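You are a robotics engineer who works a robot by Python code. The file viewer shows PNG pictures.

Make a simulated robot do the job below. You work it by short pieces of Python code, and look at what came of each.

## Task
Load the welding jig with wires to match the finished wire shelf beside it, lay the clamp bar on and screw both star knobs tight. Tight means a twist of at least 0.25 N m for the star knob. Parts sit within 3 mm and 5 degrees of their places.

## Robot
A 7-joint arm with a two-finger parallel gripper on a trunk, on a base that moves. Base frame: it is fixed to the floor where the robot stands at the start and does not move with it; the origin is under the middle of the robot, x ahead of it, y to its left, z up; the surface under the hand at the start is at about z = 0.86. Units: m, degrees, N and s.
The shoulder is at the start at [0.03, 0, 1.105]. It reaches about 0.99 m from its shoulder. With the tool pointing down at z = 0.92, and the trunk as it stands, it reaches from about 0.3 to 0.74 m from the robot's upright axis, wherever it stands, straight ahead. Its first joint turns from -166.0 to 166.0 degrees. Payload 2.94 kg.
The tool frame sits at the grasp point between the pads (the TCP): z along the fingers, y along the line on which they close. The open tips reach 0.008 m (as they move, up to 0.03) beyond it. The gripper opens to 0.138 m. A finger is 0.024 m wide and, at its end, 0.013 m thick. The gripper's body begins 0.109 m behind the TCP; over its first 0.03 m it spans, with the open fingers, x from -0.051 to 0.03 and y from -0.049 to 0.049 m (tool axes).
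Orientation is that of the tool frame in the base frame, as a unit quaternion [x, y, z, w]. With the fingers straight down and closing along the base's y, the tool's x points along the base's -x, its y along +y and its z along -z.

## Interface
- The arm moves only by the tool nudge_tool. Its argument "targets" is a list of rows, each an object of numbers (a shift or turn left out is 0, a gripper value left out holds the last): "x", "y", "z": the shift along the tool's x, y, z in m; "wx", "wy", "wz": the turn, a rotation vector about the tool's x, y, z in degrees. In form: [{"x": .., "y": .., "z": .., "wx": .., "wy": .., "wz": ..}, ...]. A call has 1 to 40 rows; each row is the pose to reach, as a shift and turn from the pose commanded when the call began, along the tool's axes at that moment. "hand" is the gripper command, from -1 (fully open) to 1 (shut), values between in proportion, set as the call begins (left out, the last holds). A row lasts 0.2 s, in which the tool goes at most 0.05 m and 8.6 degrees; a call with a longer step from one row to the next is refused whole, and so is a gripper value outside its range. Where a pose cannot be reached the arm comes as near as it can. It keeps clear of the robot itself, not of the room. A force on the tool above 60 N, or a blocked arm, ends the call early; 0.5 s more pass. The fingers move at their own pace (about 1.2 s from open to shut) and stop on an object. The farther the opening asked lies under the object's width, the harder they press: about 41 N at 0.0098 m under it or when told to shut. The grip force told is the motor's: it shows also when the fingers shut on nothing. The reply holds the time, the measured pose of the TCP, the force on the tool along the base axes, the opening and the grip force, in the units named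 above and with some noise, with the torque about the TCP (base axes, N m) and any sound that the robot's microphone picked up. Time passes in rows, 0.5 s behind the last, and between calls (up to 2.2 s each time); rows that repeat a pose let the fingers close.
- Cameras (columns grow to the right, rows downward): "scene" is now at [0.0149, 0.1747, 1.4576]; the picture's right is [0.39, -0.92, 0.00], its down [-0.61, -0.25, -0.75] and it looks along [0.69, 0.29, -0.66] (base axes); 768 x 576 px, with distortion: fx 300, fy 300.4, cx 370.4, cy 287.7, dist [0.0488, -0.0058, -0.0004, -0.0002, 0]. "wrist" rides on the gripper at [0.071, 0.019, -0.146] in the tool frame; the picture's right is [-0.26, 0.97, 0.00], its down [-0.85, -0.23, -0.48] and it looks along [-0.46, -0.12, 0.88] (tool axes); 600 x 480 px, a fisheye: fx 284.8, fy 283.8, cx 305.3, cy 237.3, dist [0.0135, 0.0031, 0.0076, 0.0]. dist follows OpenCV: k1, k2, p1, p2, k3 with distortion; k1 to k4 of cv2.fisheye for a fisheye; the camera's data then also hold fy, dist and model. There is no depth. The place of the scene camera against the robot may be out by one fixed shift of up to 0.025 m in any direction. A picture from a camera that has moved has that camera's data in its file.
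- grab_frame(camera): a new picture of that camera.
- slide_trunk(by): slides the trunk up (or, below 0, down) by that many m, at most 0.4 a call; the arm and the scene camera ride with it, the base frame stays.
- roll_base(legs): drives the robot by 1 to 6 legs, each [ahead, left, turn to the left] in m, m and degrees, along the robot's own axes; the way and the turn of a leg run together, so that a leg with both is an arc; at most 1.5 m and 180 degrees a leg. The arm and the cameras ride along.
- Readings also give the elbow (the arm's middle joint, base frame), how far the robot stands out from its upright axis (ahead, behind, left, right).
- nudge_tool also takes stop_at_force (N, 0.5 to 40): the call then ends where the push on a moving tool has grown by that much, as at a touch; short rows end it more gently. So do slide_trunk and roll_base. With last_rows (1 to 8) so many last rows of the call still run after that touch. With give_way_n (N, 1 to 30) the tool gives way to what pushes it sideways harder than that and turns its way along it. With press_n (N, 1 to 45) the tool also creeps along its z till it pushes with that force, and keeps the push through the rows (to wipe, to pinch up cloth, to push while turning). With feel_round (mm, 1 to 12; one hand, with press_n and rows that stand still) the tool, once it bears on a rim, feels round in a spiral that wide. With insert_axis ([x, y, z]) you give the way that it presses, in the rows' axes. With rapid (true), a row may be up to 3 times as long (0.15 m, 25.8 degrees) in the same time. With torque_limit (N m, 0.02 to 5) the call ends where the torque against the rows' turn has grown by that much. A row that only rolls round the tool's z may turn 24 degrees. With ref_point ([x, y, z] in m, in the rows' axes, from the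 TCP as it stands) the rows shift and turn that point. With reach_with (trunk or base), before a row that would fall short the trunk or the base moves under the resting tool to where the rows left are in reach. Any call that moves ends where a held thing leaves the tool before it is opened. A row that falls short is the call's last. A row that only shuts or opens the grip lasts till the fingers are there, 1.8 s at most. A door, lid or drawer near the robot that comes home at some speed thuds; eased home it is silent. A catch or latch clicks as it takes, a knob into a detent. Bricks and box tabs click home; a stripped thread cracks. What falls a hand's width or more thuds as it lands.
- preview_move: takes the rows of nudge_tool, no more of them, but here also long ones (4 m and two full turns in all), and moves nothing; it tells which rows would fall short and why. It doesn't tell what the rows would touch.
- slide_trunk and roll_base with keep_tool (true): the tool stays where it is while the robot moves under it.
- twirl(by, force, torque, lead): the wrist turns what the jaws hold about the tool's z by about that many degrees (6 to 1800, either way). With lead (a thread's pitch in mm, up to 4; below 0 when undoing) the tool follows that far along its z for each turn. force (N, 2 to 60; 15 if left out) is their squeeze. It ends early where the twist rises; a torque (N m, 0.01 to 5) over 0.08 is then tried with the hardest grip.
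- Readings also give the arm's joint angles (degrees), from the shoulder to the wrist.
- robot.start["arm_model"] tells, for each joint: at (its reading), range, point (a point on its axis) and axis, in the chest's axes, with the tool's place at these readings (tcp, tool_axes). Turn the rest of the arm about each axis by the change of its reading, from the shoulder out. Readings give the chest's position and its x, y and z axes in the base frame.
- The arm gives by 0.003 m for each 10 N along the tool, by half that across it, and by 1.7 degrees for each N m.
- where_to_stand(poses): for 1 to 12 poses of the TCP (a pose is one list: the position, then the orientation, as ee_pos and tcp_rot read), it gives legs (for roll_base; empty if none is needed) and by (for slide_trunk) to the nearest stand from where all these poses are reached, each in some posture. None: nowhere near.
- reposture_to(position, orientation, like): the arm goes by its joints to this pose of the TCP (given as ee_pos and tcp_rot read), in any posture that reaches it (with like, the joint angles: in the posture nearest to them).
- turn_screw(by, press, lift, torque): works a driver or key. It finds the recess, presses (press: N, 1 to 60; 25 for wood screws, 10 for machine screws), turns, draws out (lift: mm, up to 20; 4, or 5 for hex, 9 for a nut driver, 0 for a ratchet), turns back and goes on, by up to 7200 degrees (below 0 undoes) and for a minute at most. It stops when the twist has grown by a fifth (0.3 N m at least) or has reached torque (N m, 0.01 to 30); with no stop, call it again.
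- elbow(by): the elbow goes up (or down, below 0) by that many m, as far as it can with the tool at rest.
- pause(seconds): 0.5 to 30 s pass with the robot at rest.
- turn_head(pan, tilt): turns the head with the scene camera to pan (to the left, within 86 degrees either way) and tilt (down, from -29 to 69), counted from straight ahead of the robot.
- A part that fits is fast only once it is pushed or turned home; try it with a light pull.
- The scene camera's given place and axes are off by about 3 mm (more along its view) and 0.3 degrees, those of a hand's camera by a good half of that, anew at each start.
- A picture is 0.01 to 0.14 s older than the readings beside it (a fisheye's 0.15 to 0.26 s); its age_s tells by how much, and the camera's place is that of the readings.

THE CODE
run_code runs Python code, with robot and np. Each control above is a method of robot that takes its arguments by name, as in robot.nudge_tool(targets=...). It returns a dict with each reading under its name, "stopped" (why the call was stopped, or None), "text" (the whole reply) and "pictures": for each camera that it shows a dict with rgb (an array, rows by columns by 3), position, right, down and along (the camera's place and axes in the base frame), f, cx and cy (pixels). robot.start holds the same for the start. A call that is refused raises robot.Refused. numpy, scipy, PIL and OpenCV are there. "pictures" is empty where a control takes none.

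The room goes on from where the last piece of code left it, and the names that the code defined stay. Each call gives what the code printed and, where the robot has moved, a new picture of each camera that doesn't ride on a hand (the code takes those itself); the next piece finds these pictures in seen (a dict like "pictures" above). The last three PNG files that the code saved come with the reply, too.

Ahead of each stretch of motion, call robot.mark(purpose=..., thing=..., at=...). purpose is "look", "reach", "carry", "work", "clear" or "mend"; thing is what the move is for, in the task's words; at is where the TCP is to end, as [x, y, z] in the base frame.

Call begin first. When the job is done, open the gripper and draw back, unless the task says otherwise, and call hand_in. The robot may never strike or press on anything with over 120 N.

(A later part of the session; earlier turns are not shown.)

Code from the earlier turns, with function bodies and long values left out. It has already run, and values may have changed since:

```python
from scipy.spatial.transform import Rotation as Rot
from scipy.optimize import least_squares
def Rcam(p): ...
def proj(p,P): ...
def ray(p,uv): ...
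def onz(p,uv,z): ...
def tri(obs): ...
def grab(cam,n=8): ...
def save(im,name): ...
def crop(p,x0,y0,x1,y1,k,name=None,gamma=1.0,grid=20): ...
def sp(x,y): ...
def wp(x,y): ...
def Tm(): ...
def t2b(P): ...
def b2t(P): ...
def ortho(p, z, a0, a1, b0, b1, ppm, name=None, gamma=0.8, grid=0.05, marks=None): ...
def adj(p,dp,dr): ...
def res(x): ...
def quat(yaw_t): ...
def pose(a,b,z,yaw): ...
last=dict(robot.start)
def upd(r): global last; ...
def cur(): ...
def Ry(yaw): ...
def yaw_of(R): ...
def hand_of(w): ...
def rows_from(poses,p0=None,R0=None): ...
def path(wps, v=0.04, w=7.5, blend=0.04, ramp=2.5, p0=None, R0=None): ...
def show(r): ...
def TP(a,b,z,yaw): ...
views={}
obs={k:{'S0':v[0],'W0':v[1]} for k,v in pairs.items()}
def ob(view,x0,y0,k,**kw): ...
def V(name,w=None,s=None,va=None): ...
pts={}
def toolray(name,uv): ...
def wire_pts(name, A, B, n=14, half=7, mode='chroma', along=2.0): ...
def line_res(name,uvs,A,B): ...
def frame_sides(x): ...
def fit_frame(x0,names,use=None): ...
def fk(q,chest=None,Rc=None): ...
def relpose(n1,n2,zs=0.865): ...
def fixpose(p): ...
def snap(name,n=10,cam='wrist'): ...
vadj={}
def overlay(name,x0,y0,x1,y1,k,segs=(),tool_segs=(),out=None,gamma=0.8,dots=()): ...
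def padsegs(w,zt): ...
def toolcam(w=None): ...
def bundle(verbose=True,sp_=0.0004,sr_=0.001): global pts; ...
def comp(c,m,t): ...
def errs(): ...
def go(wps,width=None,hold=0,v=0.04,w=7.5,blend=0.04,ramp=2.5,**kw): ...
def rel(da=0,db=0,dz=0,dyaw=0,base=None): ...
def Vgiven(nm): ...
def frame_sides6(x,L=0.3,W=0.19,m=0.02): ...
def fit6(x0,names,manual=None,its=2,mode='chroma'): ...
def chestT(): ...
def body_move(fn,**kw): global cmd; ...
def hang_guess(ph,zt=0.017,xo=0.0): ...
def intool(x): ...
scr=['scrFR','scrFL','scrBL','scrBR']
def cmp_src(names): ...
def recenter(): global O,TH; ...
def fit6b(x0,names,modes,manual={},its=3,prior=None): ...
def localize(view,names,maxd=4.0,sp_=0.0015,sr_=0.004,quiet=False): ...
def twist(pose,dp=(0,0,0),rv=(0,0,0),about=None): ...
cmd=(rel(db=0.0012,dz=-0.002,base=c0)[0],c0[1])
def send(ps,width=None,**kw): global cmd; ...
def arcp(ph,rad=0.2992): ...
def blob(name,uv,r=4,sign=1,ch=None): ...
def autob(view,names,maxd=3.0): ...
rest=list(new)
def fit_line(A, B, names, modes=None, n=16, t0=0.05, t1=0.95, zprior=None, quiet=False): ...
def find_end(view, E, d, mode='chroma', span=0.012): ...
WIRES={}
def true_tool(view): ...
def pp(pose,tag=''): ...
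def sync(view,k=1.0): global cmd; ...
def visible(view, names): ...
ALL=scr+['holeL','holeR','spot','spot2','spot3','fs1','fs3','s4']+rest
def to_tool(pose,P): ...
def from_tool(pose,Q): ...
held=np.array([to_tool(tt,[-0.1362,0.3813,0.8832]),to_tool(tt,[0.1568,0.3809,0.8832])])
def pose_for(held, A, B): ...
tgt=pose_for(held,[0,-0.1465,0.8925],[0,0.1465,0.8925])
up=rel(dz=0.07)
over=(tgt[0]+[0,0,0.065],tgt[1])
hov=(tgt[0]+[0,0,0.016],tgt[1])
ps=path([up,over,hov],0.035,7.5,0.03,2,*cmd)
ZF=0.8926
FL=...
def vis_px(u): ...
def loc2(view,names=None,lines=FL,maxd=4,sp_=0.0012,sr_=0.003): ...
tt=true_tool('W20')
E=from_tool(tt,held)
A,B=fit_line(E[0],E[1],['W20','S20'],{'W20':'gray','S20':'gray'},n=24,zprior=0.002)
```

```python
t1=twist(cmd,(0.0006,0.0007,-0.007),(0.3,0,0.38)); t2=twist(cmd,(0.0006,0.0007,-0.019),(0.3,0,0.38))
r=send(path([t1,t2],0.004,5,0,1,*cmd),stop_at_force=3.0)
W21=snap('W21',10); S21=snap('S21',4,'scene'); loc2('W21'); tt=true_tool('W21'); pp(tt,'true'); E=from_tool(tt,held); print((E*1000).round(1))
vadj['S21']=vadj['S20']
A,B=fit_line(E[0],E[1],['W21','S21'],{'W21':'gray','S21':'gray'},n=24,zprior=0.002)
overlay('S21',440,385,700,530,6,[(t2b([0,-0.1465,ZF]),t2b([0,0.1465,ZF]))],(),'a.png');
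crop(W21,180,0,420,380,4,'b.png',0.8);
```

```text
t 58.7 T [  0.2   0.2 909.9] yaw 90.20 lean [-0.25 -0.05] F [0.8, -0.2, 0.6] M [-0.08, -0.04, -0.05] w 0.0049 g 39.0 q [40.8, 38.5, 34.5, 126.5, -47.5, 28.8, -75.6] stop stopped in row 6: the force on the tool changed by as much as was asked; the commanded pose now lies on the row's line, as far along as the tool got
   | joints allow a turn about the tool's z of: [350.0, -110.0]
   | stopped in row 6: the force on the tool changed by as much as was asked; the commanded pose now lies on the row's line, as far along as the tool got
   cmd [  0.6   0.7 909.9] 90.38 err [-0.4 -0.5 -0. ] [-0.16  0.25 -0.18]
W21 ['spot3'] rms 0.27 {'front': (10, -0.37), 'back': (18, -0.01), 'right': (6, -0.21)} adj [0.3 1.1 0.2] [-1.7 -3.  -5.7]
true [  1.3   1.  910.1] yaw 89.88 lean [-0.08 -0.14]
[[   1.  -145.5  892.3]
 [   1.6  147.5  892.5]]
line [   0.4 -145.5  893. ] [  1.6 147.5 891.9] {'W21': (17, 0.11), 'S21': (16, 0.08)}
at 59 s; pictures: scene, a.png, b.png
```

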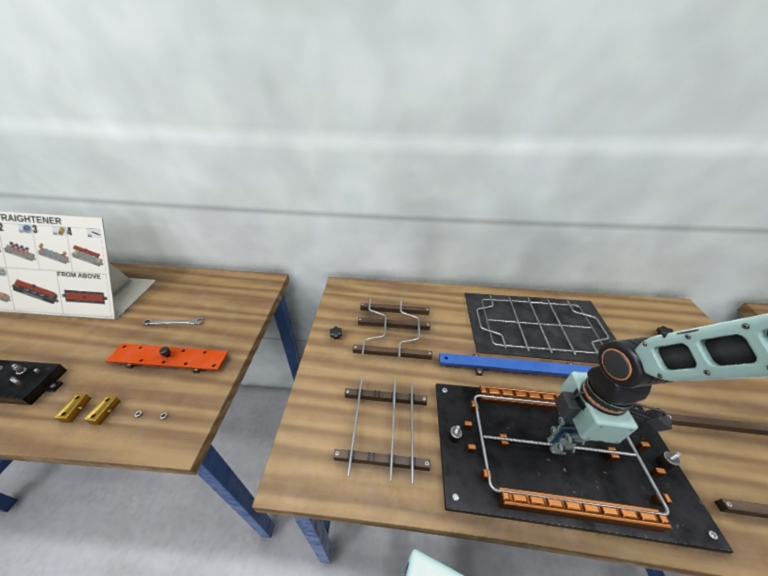

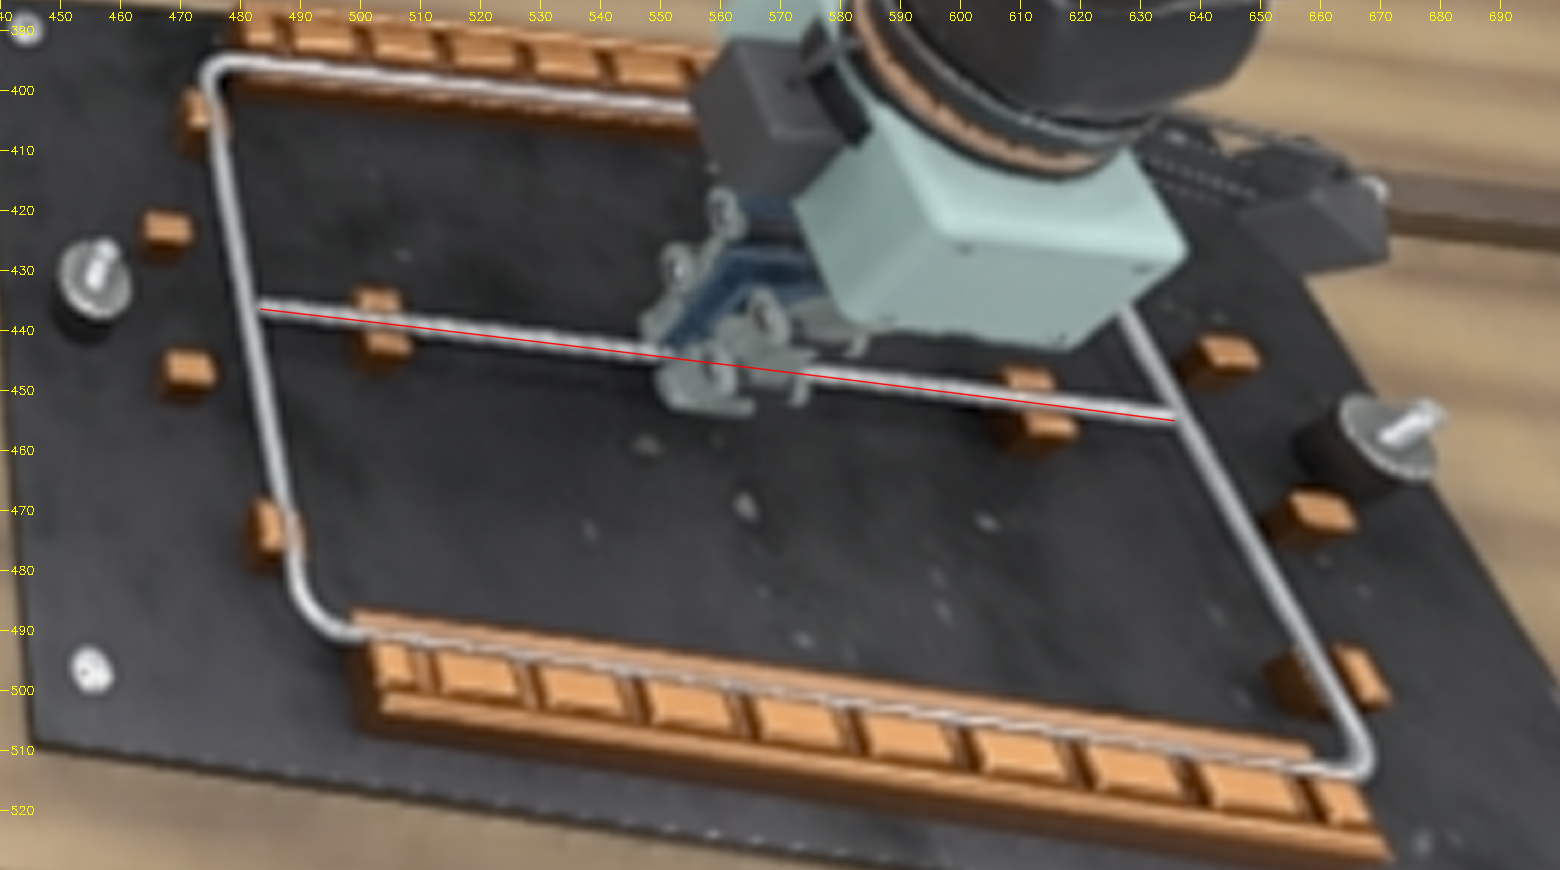

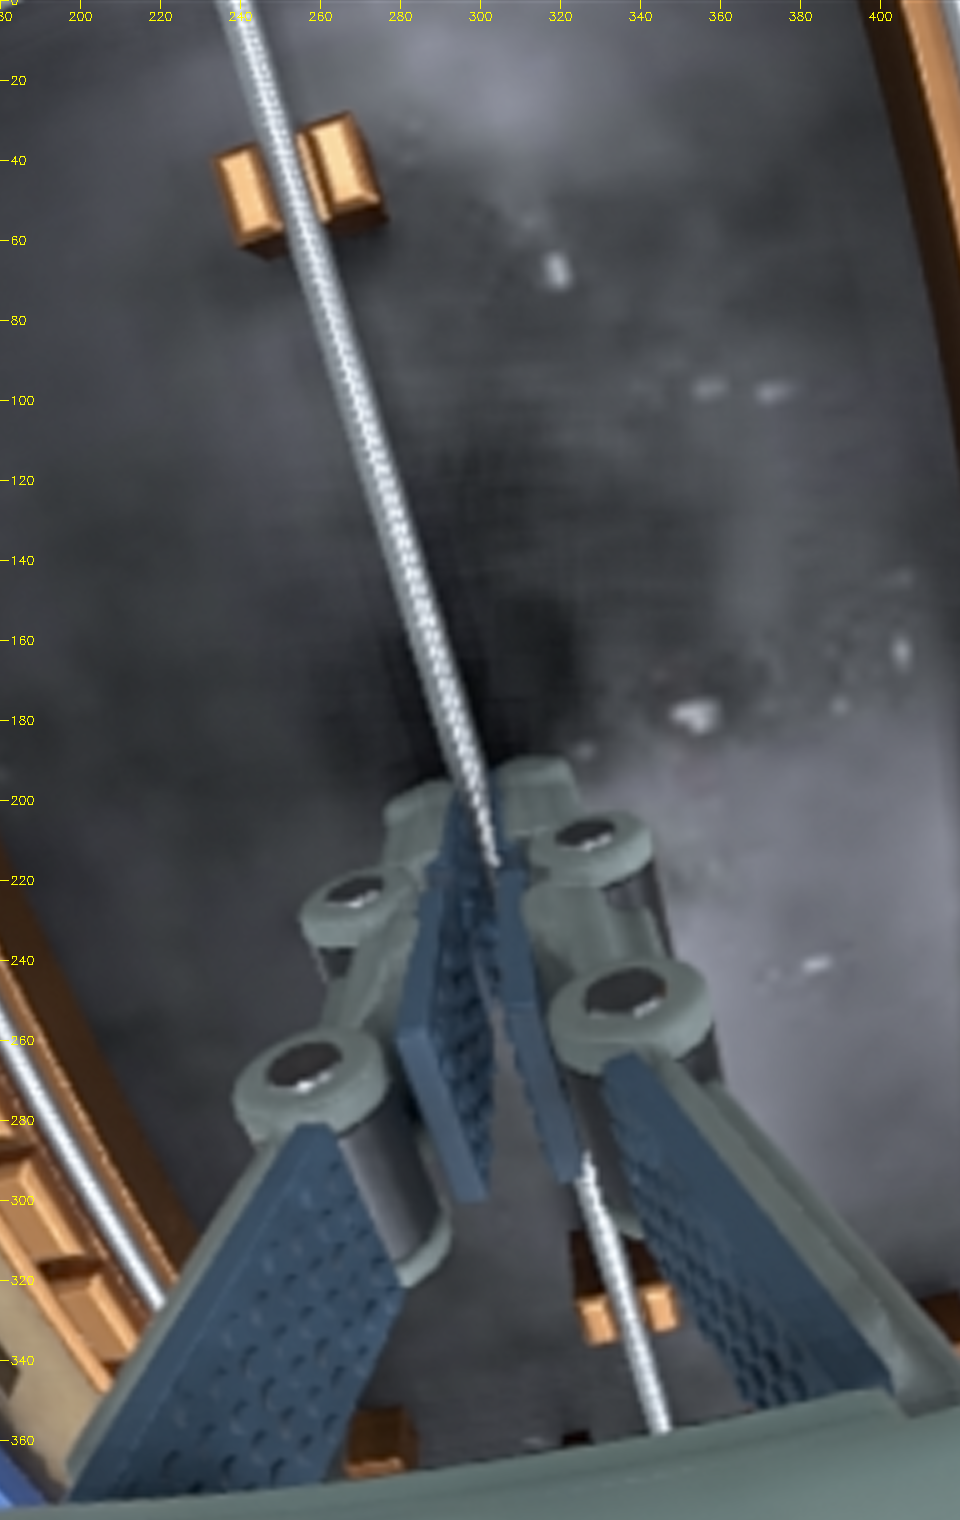

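```python
cnt=[21]
def shot(scene=False,n=10):
    cnt[0]+=1; nm='W%d'%cnt[0]; snap(nm,n); views[nm]['loose']=2.5
    if scene: snap('S%d'%cnt[0],4,'scene'); vadj['S%d'%cnt[0]]=vadj['S20'].copy()
    return nm
def release(thing,w=0.02):
    robot.mark(purpose='clear',thing=thing,at=list(cmd[0]+[0,0,0.06])); return send([cmd]*2,hand=hand_of(w))
ZC=0.8976; ZT=0.972
def pick_cross(b,thing='cross wire'):
    global held
    g=TP(0.0103-0.022,b,0.9012,-0.1)
    robot.mark(purpose='reach',thing=thing,at=list(g[0]))
    up=(np.r_[cmd[0][:2],ZT],cmd[1])
    go([up,(np.r_[g[0][:2],ZT-0.005],g[1]),g],width=0.02,v=0.038,w=7.8,blend=0.03,ramp=2)
    send([cmd]*4,hand=1.0)
    v=shot(); localize(v,visible(v,scr+rest),3); tt=true_tool(v); pp(tt,'true')
    A,B=np.array([-0.0995,b,0.8832]),np.array([0.120,b,0.8832])
    e0,e1=find_end(v,A,A-B),find_end(v,B,B-A); print('ends',e0,e1)
    held=np.array([to_tool(tt,A),to_tool(tt,B)]); print((held*1000).round(1)); held[:,1]=0
def carry_to(tgt,thing,dz=0.016):
    robot.mark(purpose='carry',thing=thing,at=list(tgt[0]))
    up=(np.r_[cmd[0][:2],ZT],cmd[1]); over=(np.r_[tgt[0][:2],ZT],tgt[1]); hov=(tgt[0]+[0,0,dz],tgt[1])
    ps=path([up,over,hov],0.035,7.5,0.03,2,*cmd); pv=robot.preview_move(targets=rows_from(ps,*cmd))['text']
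    assert pv.startswith('every row'),pv
    send(ps+[ps[-1]]*3)
def check_held(show_=True):
    v=shot(True); loc2(v); tt=true_tool(v); pp(tt,'true'); E=from_tool(tt,held); print((E*1000).round(1))
    return v,E
release('long wire')
sync('W21',0.5)
pick_cross(0.2969)
tgt=pose_for(held,[-0.10975,-0.06,ZC],[0.10975,-0.06,ZC]); pp(tgt,'target')
carry_to(tgt,'cross wire')
v,E=check_held()
overlay(v,0,0,600,400,2.5,[(t2b(E[0]),t2b(E[1]))],(),'a.png',dots=[pts[k] for k in visible(v,ALL)]);
ortho(V(v),0.9005,-0.13,-0.08,-0.1,0.0,12000,'b.png',grid=0.005,marks=[(-0.11,-0.06),(-0.10,-0.06)]);
```

```text
t 59.4 T [  1.7   1.3 910.7] yaw 90.20 lean [-0.25 -0.05] F [0.3, -0.6, -0.2] M [-0.01, -0.01, 0.01] w 0.0201 g 0.2 q [40.7, 38.5, 34.5, 126.6, -47.6, 28.8, -75.4] stop None
   | mean force: [-0.14, -0.11, -0.06]
   | joints allow a turn about the tool's z of: [350.0, -110.0]
   cmd [  0.6   0.7 909.9] 90.38 err [1.1 0.6 0.8] [-0.16  0.25 -0.18]
cmd  [  0.6   0.7 909.9] yaw 90.38 lean [0.   0.11]
true [  1.3   1.  910.1] yaw 89.88 lean [-0.08 -0.14]
t 63.2 T [-14.4 299.3 902.9] yaw 0.12 lean [-0.02 -0.11] F [0.8, 1.2, 0.3] M [0.02, 0.02, -0.01] w 0.0201 g 0.1 q [-25.3, 32.4, 13.8, 132.9, -26.1, 17.1, 45.2] stop None
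   | joints allow a turn about the tool's z of: [210.0, -260.0]
   cmd [-11.7 296.9 901.2] -0.1 err [-2.7  2.4  1.7] [-0.11  0.02  0.22]
t 64.5 T [-14.6 296.9 903.8] yaw 0.01 lean [ 0.08 -0.24] F [1.9, -2.7, 0.5] M [-0.09, 0.02, -0.04] w 0.0047 g 38.5 q [-25.5, 32.4, 13.5, 132.9, -26.2, 17.2, 45.3] stop None
   | mean force: [1.04, -2.6, -0.13]
   | joints allow a turn about the tool's z of: [210.0, -260.0]
   cmd [-11.7 296.9 901.2] -0.1 err [-2.9  0.   2.6] [-0.24 -0.08  0.11]
W22 ['scrFL', 'ws1', 'ws2', 'ws4'] rms 0.08 adj [ 0.8  0.7 -1. ] [-1.8  2.2  1.4]
true [-14.1 297.4 902.6] yaw 0.09 lean [-0.04 -0.34]
ends [-0.1001738  0.2969     0.8832   ] [0.12294057 0.2969     0.8832    ]
[[  85.4   -0.3   19.5]
 [-134.1   -0.6   19.3]]
target [-24.3 -60.  917. ] yaw 0.00 lean [-0.04 -0.  ]
t 68.4 T [-22.  -60.9 933.7] yaw 0.23 lean [ 0.1  -0.13] F [0.4, -0.1, -1.2] M [0.0, 0.01, 0.01] w 0.0047 g 38.2 q [36.2, 31.8, 18.4, 124.5, -22.0, 26.6, -17.5] stop None
   | mean force: [-0.12, 0.04, -0.42]
   | joints allow a turn about the tool's z of: [270.0, -190.0]
   cmd [-24.3 -60.  933. ] 0.0 err [ 2.3 -0.9  0.7] [-0.13 -0.14  0.23]
W23 ['scrFR', 'scrBL', 'holeL', 'spot', 'spot2', 'fs1', 'hs1'] rms 0.26 {'front': (23, -0.91), 'back': (16, -0.18), 'right': (16, -0.43), 'left': (21, -1.22)} adj [ 0.1  1.5 -1.6] [-2.1 -1.7  1.2]
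true [-21.7 -59.6 932.2] yaw 0.30 lean [ 0.2  -0.25]
[[-107.   -60.1  912.4]
 [ 112.5  -59.   913.4]]
at 68 s; pictures: scene, a.png, b.png
```

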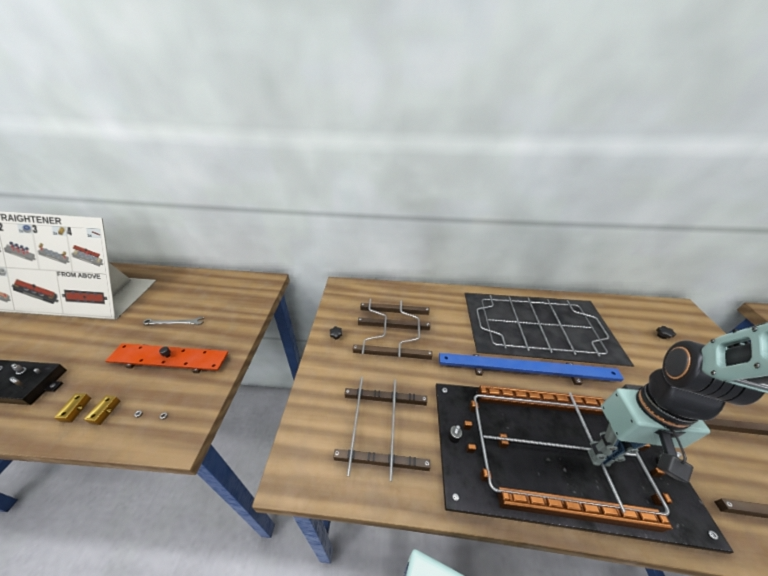

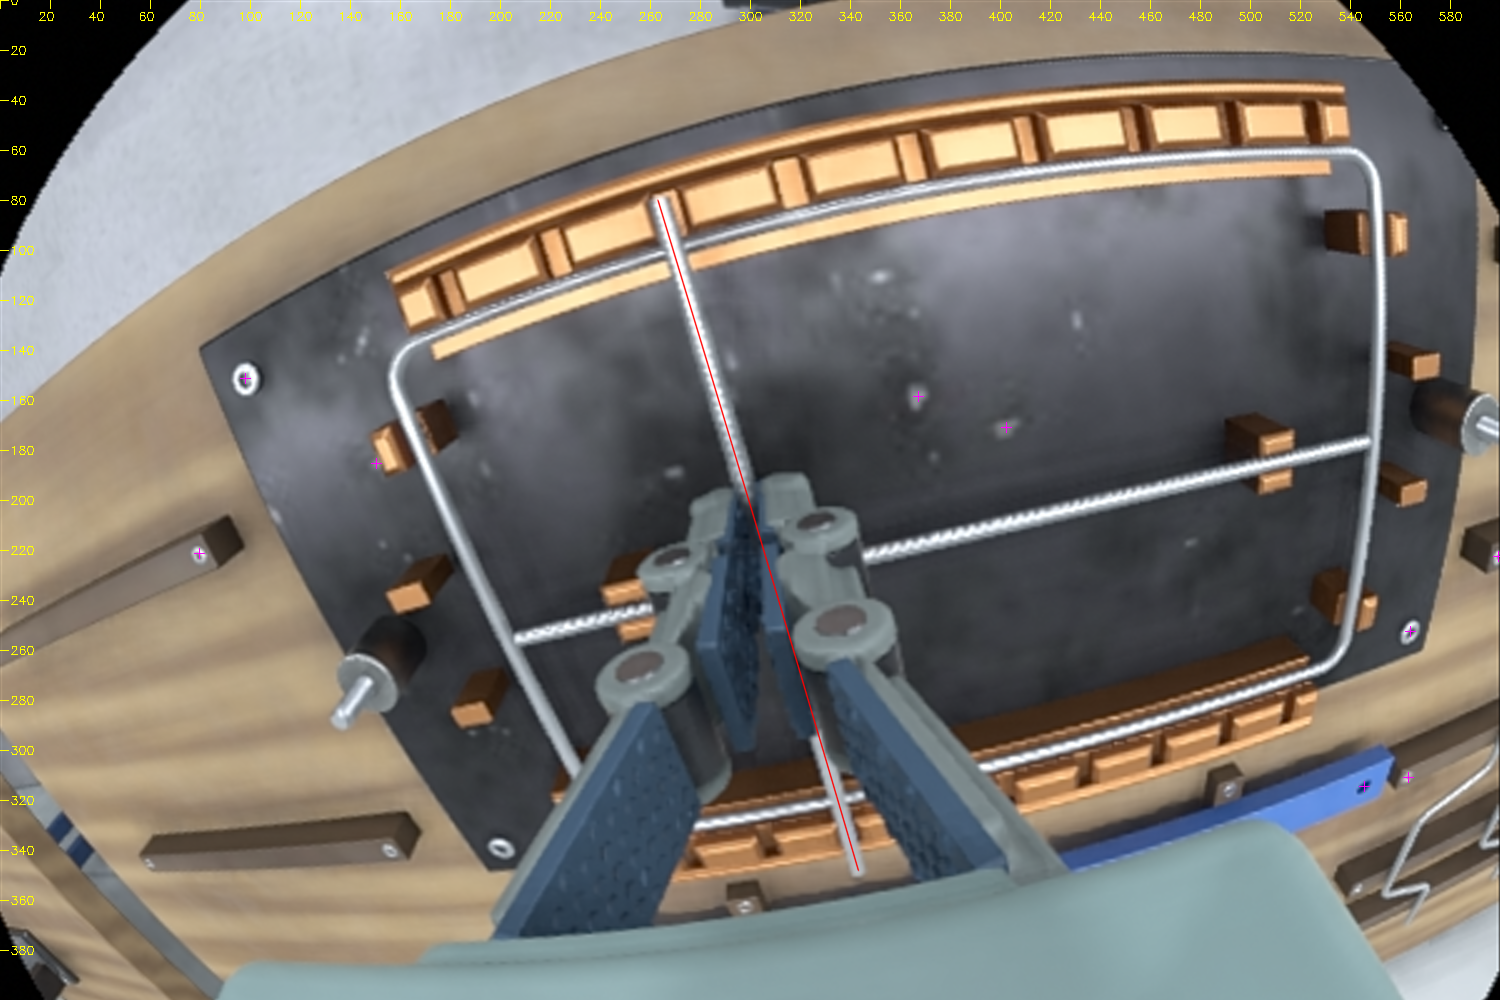

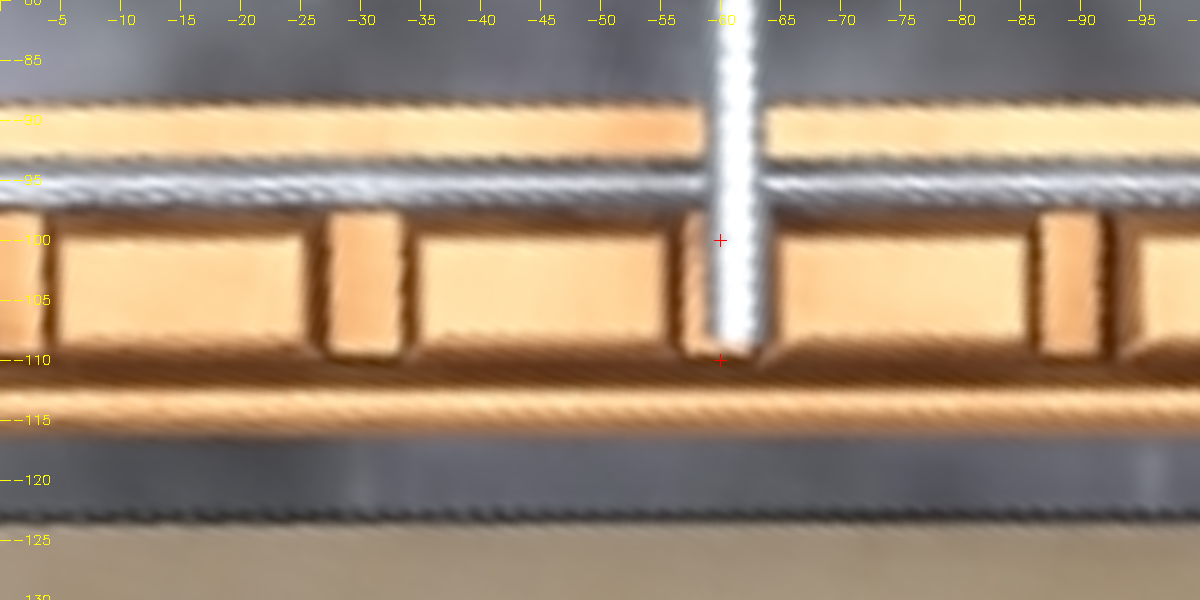

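```python
def lower(E,A,B,over=0.003,f=3.0):
    A=np.array(A,float);B=np.array(B,float)
    D=Rot.align_vectors([Tm()@(B-A)/np.linalg.norm(B-A)],[Tm()@(E[1]-E[0])/np.linalg.norm(E[1]-E[0])])[0]
    c=t2b(E.mean(0)); d=t2b((A+B)/2)-c; p=c+D.apply(cmd[0]-c)+d; R=D*cmd[1]
    print('correction',(d@Tm()*1000).round(1),(D.as_rotvec(degrees=True)@Tm()).round(2))
    return send(path([(p+[0,0,0.008],R),(p-[0,0,over],R)],0.004,5,0,1,*cmd),stop_at_force=f)
held[:,0]+=0.0004; E=from_tool(true_tool(v),held)
lower(E,[-0.10975,-0.06,ZC],[0.10975,-0.06,ZC])
v,E=check_held()
overlay(v,200,40,400,380,4.5,[(t2b([-0.10975,-0.06,ZC]),t2b([0.10975,-0.06,ZC]))],(),'a.png');
ortho(V(v),ZC,-0.13,-0.08,-0.1,0.0,12000,'b.png',grid=0.005,marks=[(-0.11,-0.06),(-0.10,-0.06)]);
```

```text
correction [ -2.3  -0.5 -15.3] [ 0.    0.24 -0.3 ]
t 70.3 T [-25.4 -60.5 917.6] yaw -0.24 lean [ 0.1  -0.13] F [0.7, -0.6, -0.7] M [-0.02, -0.05, 0.11] w 0.0047 g 38.9 q [35.2, 33.6, 16.8, 124.8, -23.0, 24.4, -16.5] stop stopped in row 6: the force on the tool changed by as much as was asked; the commanded pose now lies on the row's line, as far along as the tool got
   | joints allow a turn about the tool's z of: [270.0, -190.0]
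   | stopped in row 6: the force on the tool changed by as much as was asked; the commanded pose now lies on the row's line, as far along as the tool got
   cmd [-26.6 -60.3 917.6] -0.3 err [ 1.2 -0.2 -0. ] [-0.13 -0.38  0.06]
W24 ['scrFR', 'scrBL', 'holeL', 'spot', 'spot2', 'fs1', 'hs1'] rms 0.25 {'front': (22, -0.8), 'back': (16, -0.06), 'right': (16, -0.47), 'left': (21, -1.1)} adj [ 0.2  0.8 -0.3] [-1.6 -2.7  1.6]
true [-24.8 -59.8 917.5] yaw -0.14 lean [ 0.25 -0.22]
[[-110.5  -59.6  897.6]
 [ 109.   -60.2  898.7]]
at 70 s; pictures: scene, a.png, b.png
```

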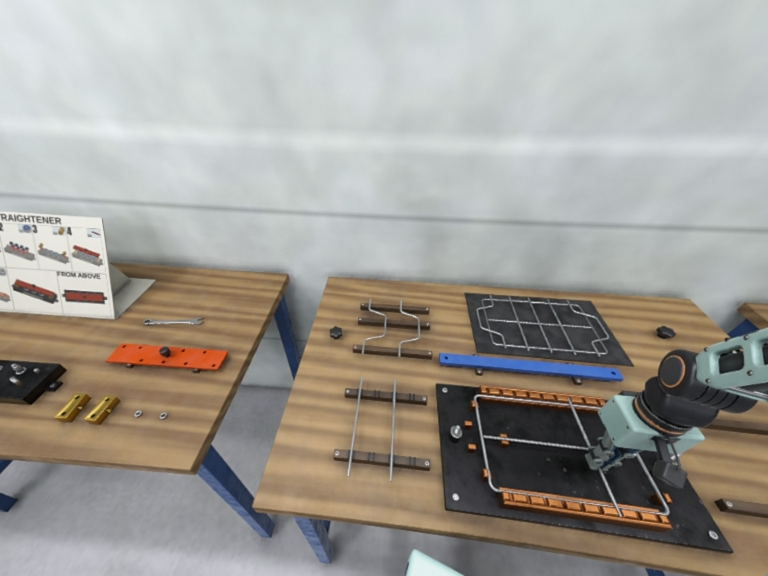

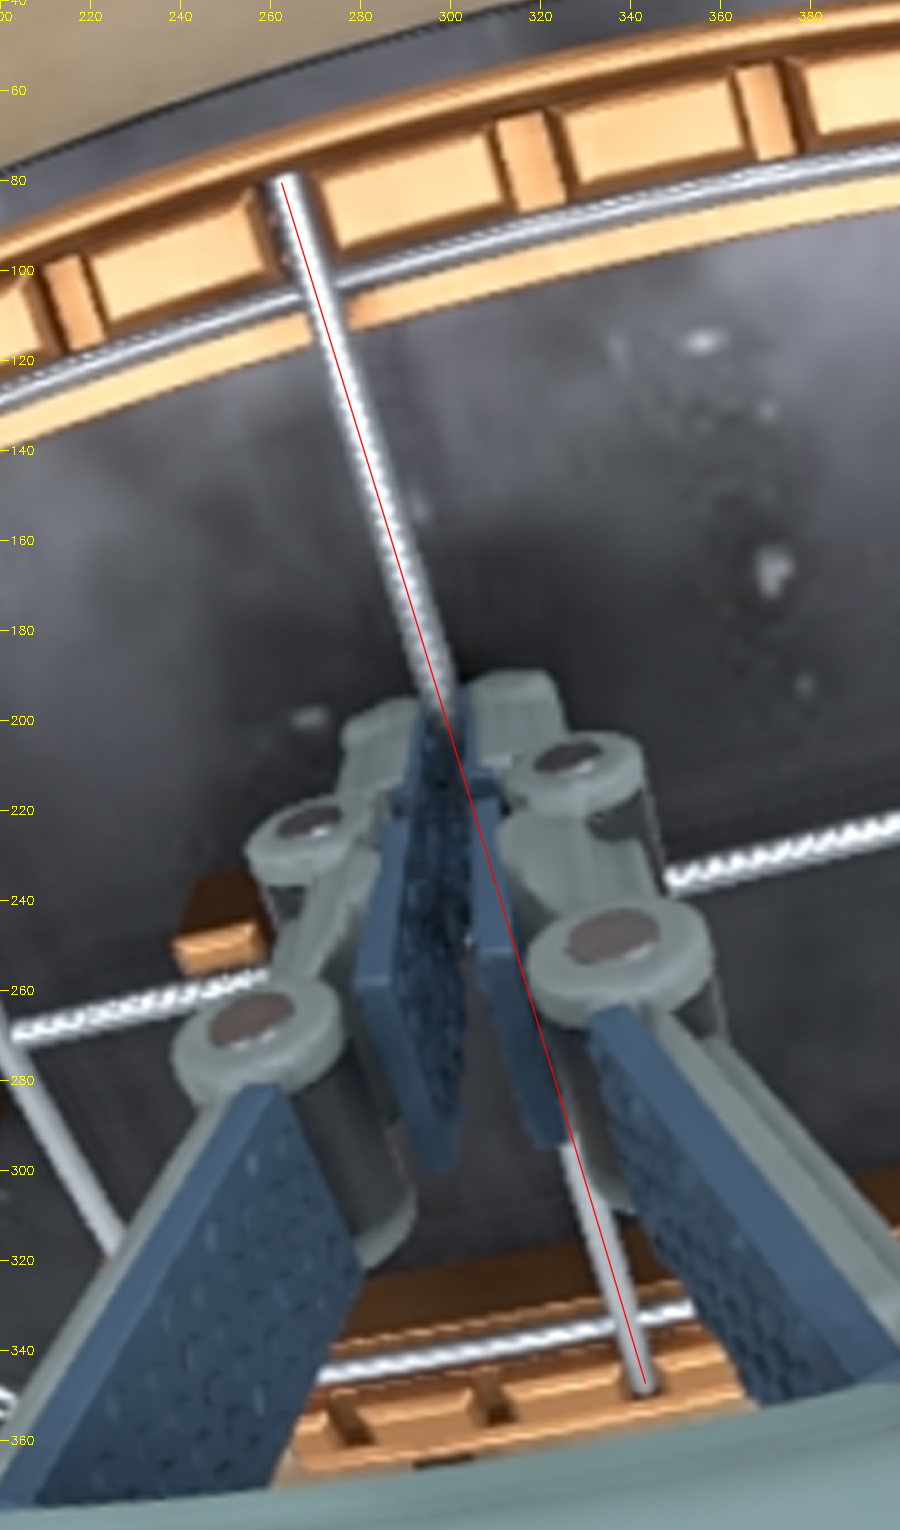

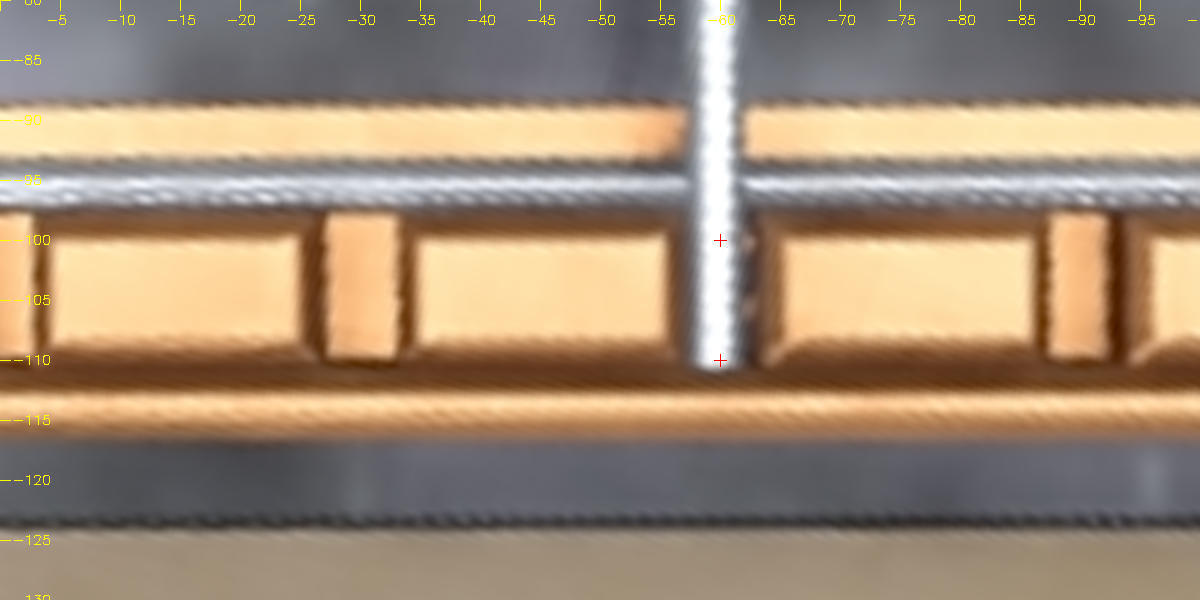

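```python
release('cross wire')
sync(v,0.5)
pick_cross(0.339)
held[:,0]+=0.0006
tgt=pose_for(held,[-0.10975,0.0,ZC],[0.10975,0.0,ZC]); pp(tgt,'target')
carry_to(tgt,'cross wire')
v,E=check_held()
overlay(v,0,0,600,400,2.5,[(t2b(E[0]),t2b(E[1]))],(),'a.png',dots=[pts[k] for k in visible(v,ALL)]);
ortho(V(v),ZC,-0.13,-0.08,-0.08,0.03,12000,'b.png',grid=0.005,marks=[(-0.11,-0.06),(-0.10,-0.06),(-0.11,0)]);
```

```text
t 71.1 T [-26.5 -57.8 917.6] yaw -0.24 lean [ 0.1  -0.13] F [1.7, -0.3, 1.0] M [0.0, 0.01, 0.01] w 0.0199 g 0.4 q [35.2, 33.5, 16.7, 125.1, -23.0, 24.2, -16.5] stop None
   | mean force: [0.27, -0.14, -0.18]
   | joints allow a turn about the tool's z of: [270.0, -190.0]
   cmd [-26.6 -60.3 917.6] -0.3 err [ 0.1  2.5 -0. ] [-0.13 -0.38  0.06]
cmd  [-26.6 -60.3 917.6] yaw -0.30 lean [-0.28  0.  ]
true [-24.8 -59.8 917.5] yaw -0.14 lean [ 0.25 -0.22]
t 74.7 T [-15.8 339.4 899. ] yaw -0.24 lean [-0.32  0.16] F [0.4, 0.0, 0.3] M [0.0, -0.02, -0.02] w 0.0199 g 0.1 q [-29.0, 34.5, 16.4, 129.8, -28.6, 19.1, 53.5] stop None
   | joints allow a turn about the tool's z of: [210.0, -260.0]
   cmd [-11.7 339.  901.2] -0.1 err [-4.1  0.4 -2.2] [ 0.16  0.32 -0.14]
t 76.1 T [-14.4 338.4 899.3] yaw -0.11 lean [-0.23  0.03] F [1.5, -2.1, 0.5] M [-0.02, -0.01, 0.08] w 0.0044 g 38.8 q [-29.2, 34.5, 16.3, 129.9, -28.7, 19.1, 53.5] stop None
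   | mean force: [0.74, -1.78, 0.02]
   | joints allow a turn about the tool's z of: [210.0, -260.0]
   cmd [-11.7 339.  901.2] -0.1 err [-2.7 -0.6 -1.9] [ 0.03  0.23 -0.01]
W25 ['scrFL', 'ws1', 'ws2', 'ws4'] rms 0.08 adj [-1.   0.8 -0.1] [-0.6  2.4  1.3]
true [-15.7 339.3 899. ] yaw -0.04 lean [-0.37 -0.  ]
ends [-0.1001202  0.339      0.8832   ] [125000.132       0.339       0.8832]
[[  83.7   -0.3   16.4]
 [-135.8   -0.2   15. ]]
target [-25.4   0.  913.4] yaw 0.00 lean [-0.37 -0.  ]
t 79.8 T [-24.7   1.  932.1] yaw 0.00 lean [-0.53  0.31] F [-0.5, -1.2, 0.7] M [-0.01, 0.02, 0.02] w 0.0044 g 38.7 q [28.9, 29.3, 18.2, 130.6, -22.3, 23.6, -9.1] stop None
   | mean force: [0.37, 0.05, -0.49]
   | joints allow a turn about the tool's z of: [260.0, -200.0]
   cmd [-25.4  -0.  929.4] 0.0 err [0.7 1.  2.7] [0.31 0.17 0.01]
W26 ['scrFR', 'scrFL', 'scrBL', 'spot3', 'fs1', 'ws1', 'ws3'] rms 0.27 {'front': (22, -0.94), 'back': (12, -0.36), 'right': (23, -0.14), 'left': (23, -1.46)} adj [ 0.5 -0.6 -1.1] [1.8 1.2 3.8]
true [-24.3   1.  930.9] yaw 0.22 lean [-0.6   0.41]
[[-108.7    0.7  915.4]
 [ 110.8    1.6  914.5]]
at 80 s; pictures: scene, a.png, b.png
```

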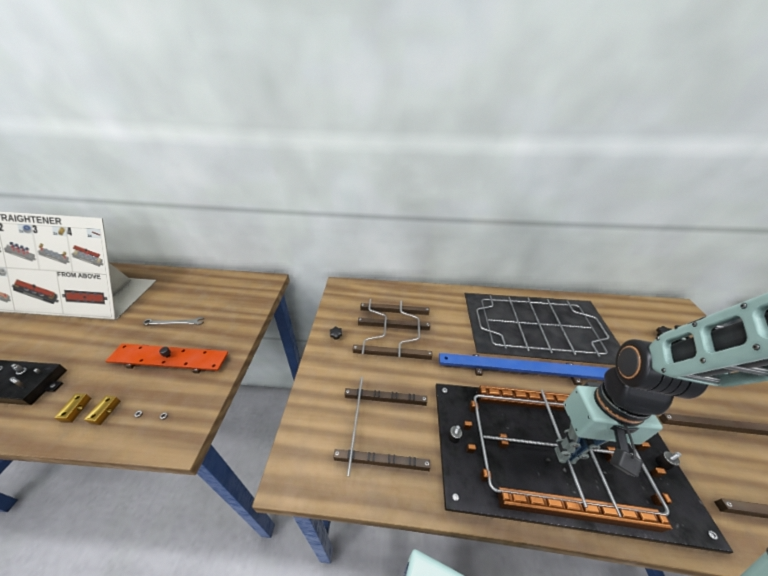

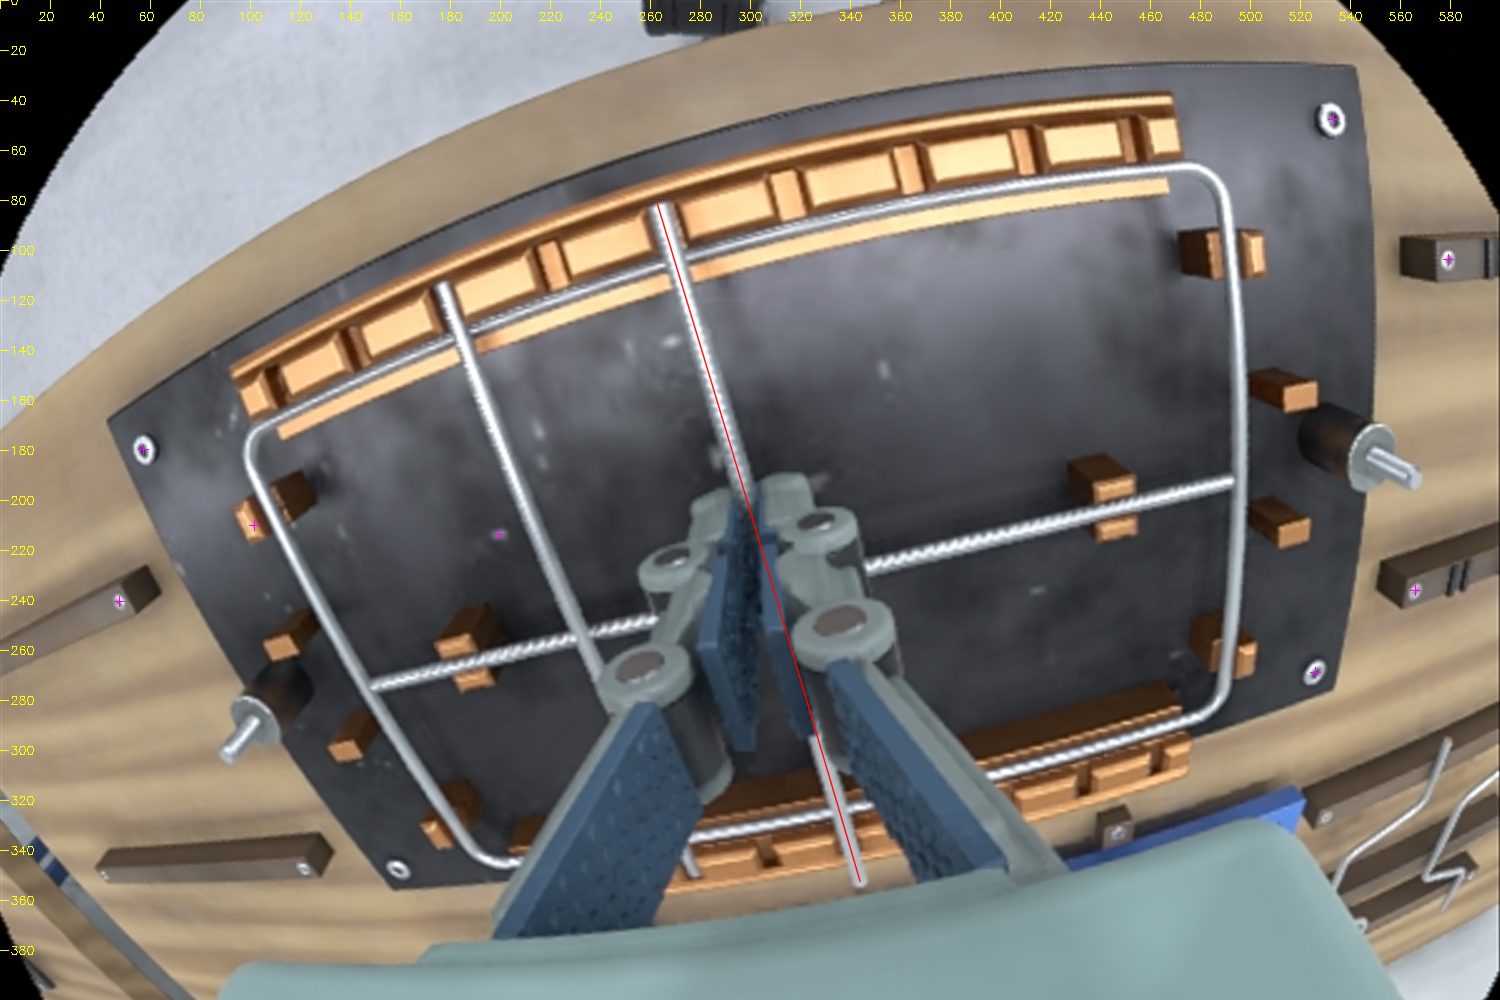

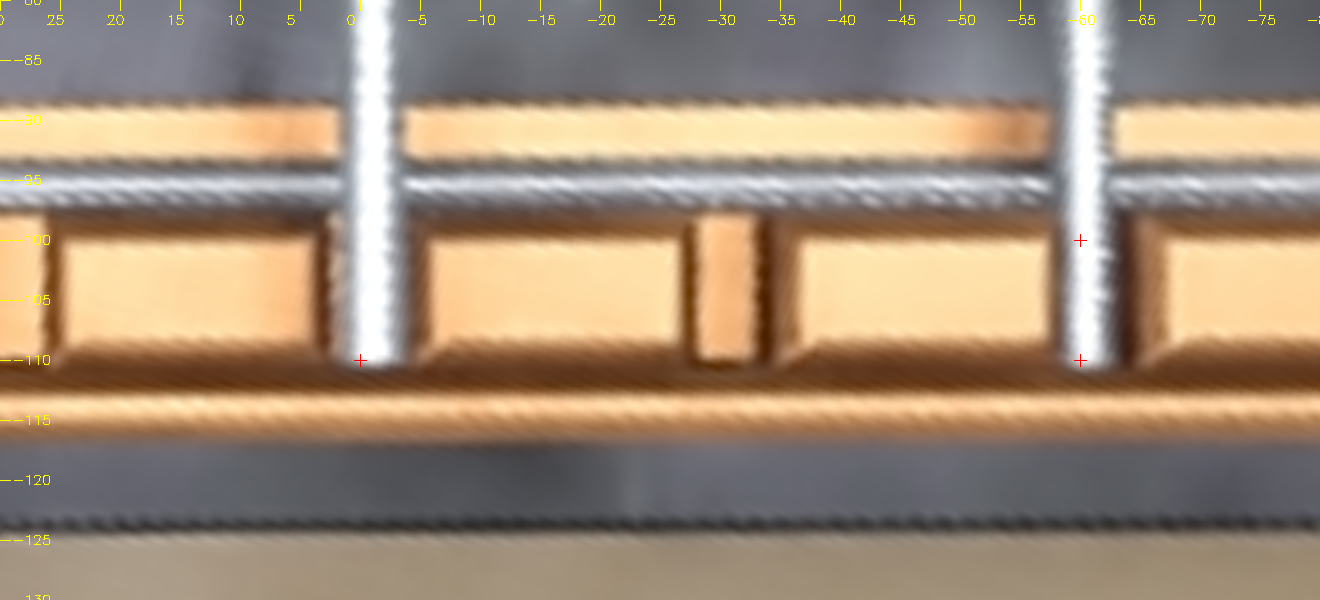

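```python
lower(E,[-0.1096,-0.0005,ZC],[0.1099,-0.0003,ZC])
v,E=check_held()
overlay(v,200,40,400,380,4.5,[(t2b([-0.10975,0,ZC]),t2b([0.10975,0,ZC]))],(),'a.png');
ortho(V(v),ZC,-0.13,-0.08,-0.08,0.03,12000,'b.png',grid=0.005,marks=[(-0.11,-0.06),(-0.10,-0.06),(-0.11,0)]);
```

```text
correction [ -0.9  -1.6 -17.4] [ 0.   -0.24 -0.17]
t 81.7 T [-26.4  -0.9 916.5] yaw 0.12 lean [-0.4   0.41] F [1.3, 0.6, -0.7] M [0.02, -0.02, -0.05] w 0.0044 g 38.1 q [27.8, 31.6, 16.2, 130.6, -23.7, 21.0, -8.3] stop stopped in row 7: the force on the tool changed by as much as was asked; the commanded pose now lies on the row's line, as far along as the tool got
   | joints allow a turn about the tool's z of: [260.0, -200.0]
   | stopped in row 7: the force on the tool changed by as much as was asked; the commanded pose now lies on the row's line, as far along as the tool got
   cmd [-26.3  -1.5 916.5] -0.17 err [-0.1  0.6 -0. ] [0.41 0.28 0.29]
W27 ['scrFR', 'scrFL', 'scrBL', 'spot3', 'fs1', 'ws1', 'ws3'] rms 0.28 {'front': (21, -0.97), 'back': (12, -0.38), 'right': (23, -0.15), 'left': (21, -1.55)} adj [ 0.2 -0.7 -1.1] [0.6 1.2 0.6]
true [-26.4  -1.4 915.3] yaw 0.15 lean [-0.47  0.44]
[[-110.8   -1.5  899.6]
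 [ 108.7   -0.9  899.2]]
at 82 s; pictures: scene, a.png, b.png
```

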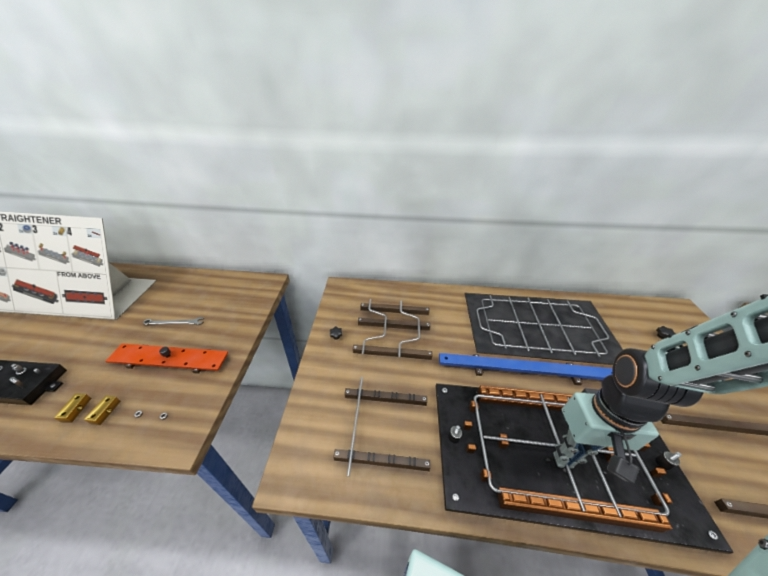

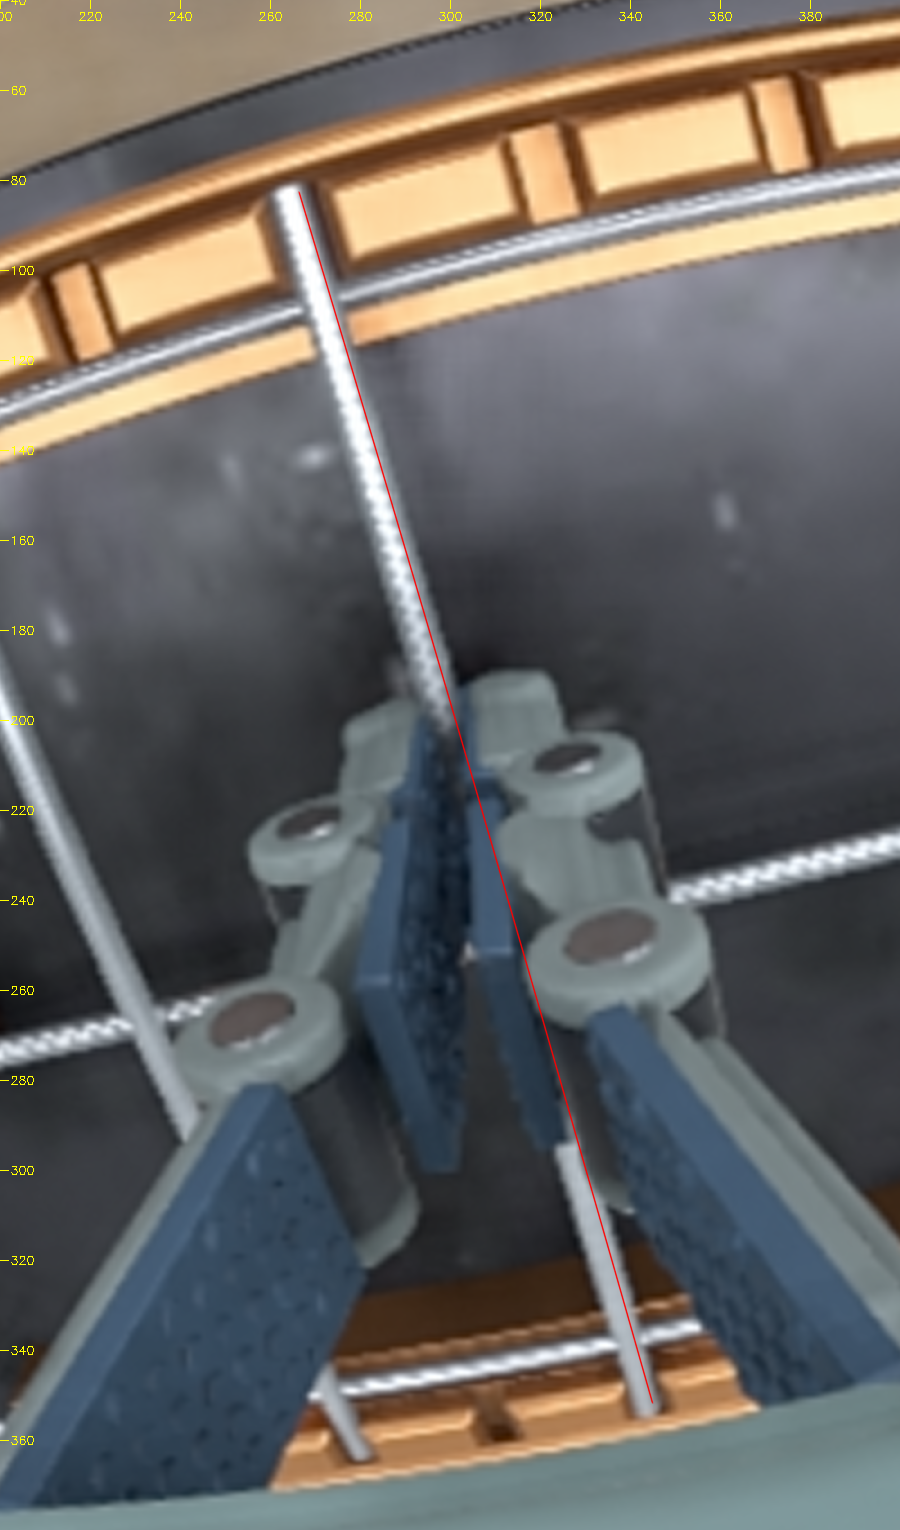

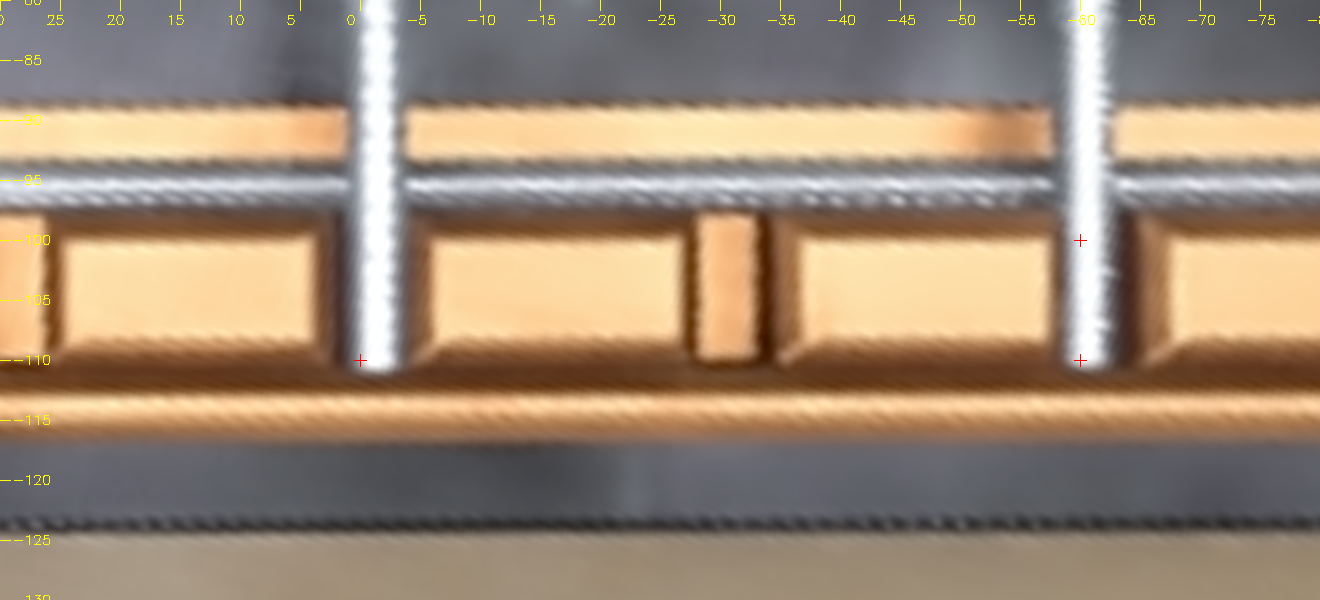

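```python
r=send([rel(da=0.001,db=0.0005,dz=-0.0003),rel(da=0.001,db=0.0005,dz=-0.0018),rel(da=0.001,db=0.0005,dz=-0.0035)],stop_at_force=3.0)
v,E=check_held()
ortho(V(v),ZC,-0.13,-0.08,-0.08,0.03,12000,'b.png',grid=0.005,marks=[(-0.11,-0.06),(-0.10,-0.06),(-0.11,0)]);
overlay(v,200,40,400,380,4.5,[(t2b([-0.10975,0,ZC]),t2b([0.10975,0,ZC]))],(),'a.png');
```

```text
t 83.0 T [-26.9  -0.1 914.2] yaw 0.12 lean [-0.4   0.41] F [0.9, -0.4, 0.0] M [-0.01, -0.12, 0.0] w 0.0044 g 38.8 q [27.4, 31.8, 15.9, 130.7, -23.8, 20.7, -8.0] stop stopped in row 3: the force on the tool changed by as much as was asked; the commanded pose now lies on the row's line, as far along as the tool got
   | joints allow a turn about the tool's z of: [260.0, -200.0]
   | stopped in row 3: the force on the tool changed by as much as was asked; the commanded pose now lies on the row's line, as far along as the tool got
   cmd [-25.3  -1.  914.2] -0.17 err [-1.6  0.9 -0. ] [0.41 0.28 0.29]
W28 ['scrFR', 'scrFL', 'scrBL', 'spot3', 'fs1', 'ws3'] rms 0.31 {'front': (23, -0.95), 'back': (12, -0.39), 'right': (23, -0.12), 'left': (21, -1.35)} adj [ 0.5 -0.6 -0.9] [0.  0.4 1.5]
true [-26.4  -0.6 913.3] yaw 0.20 lean [-0.43  0.41]
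[[-110.8   -0.8  897.5]
 [ 108.7   -0.   897.3]]
at 83 s; pictures: scene, b.png, a.png
```

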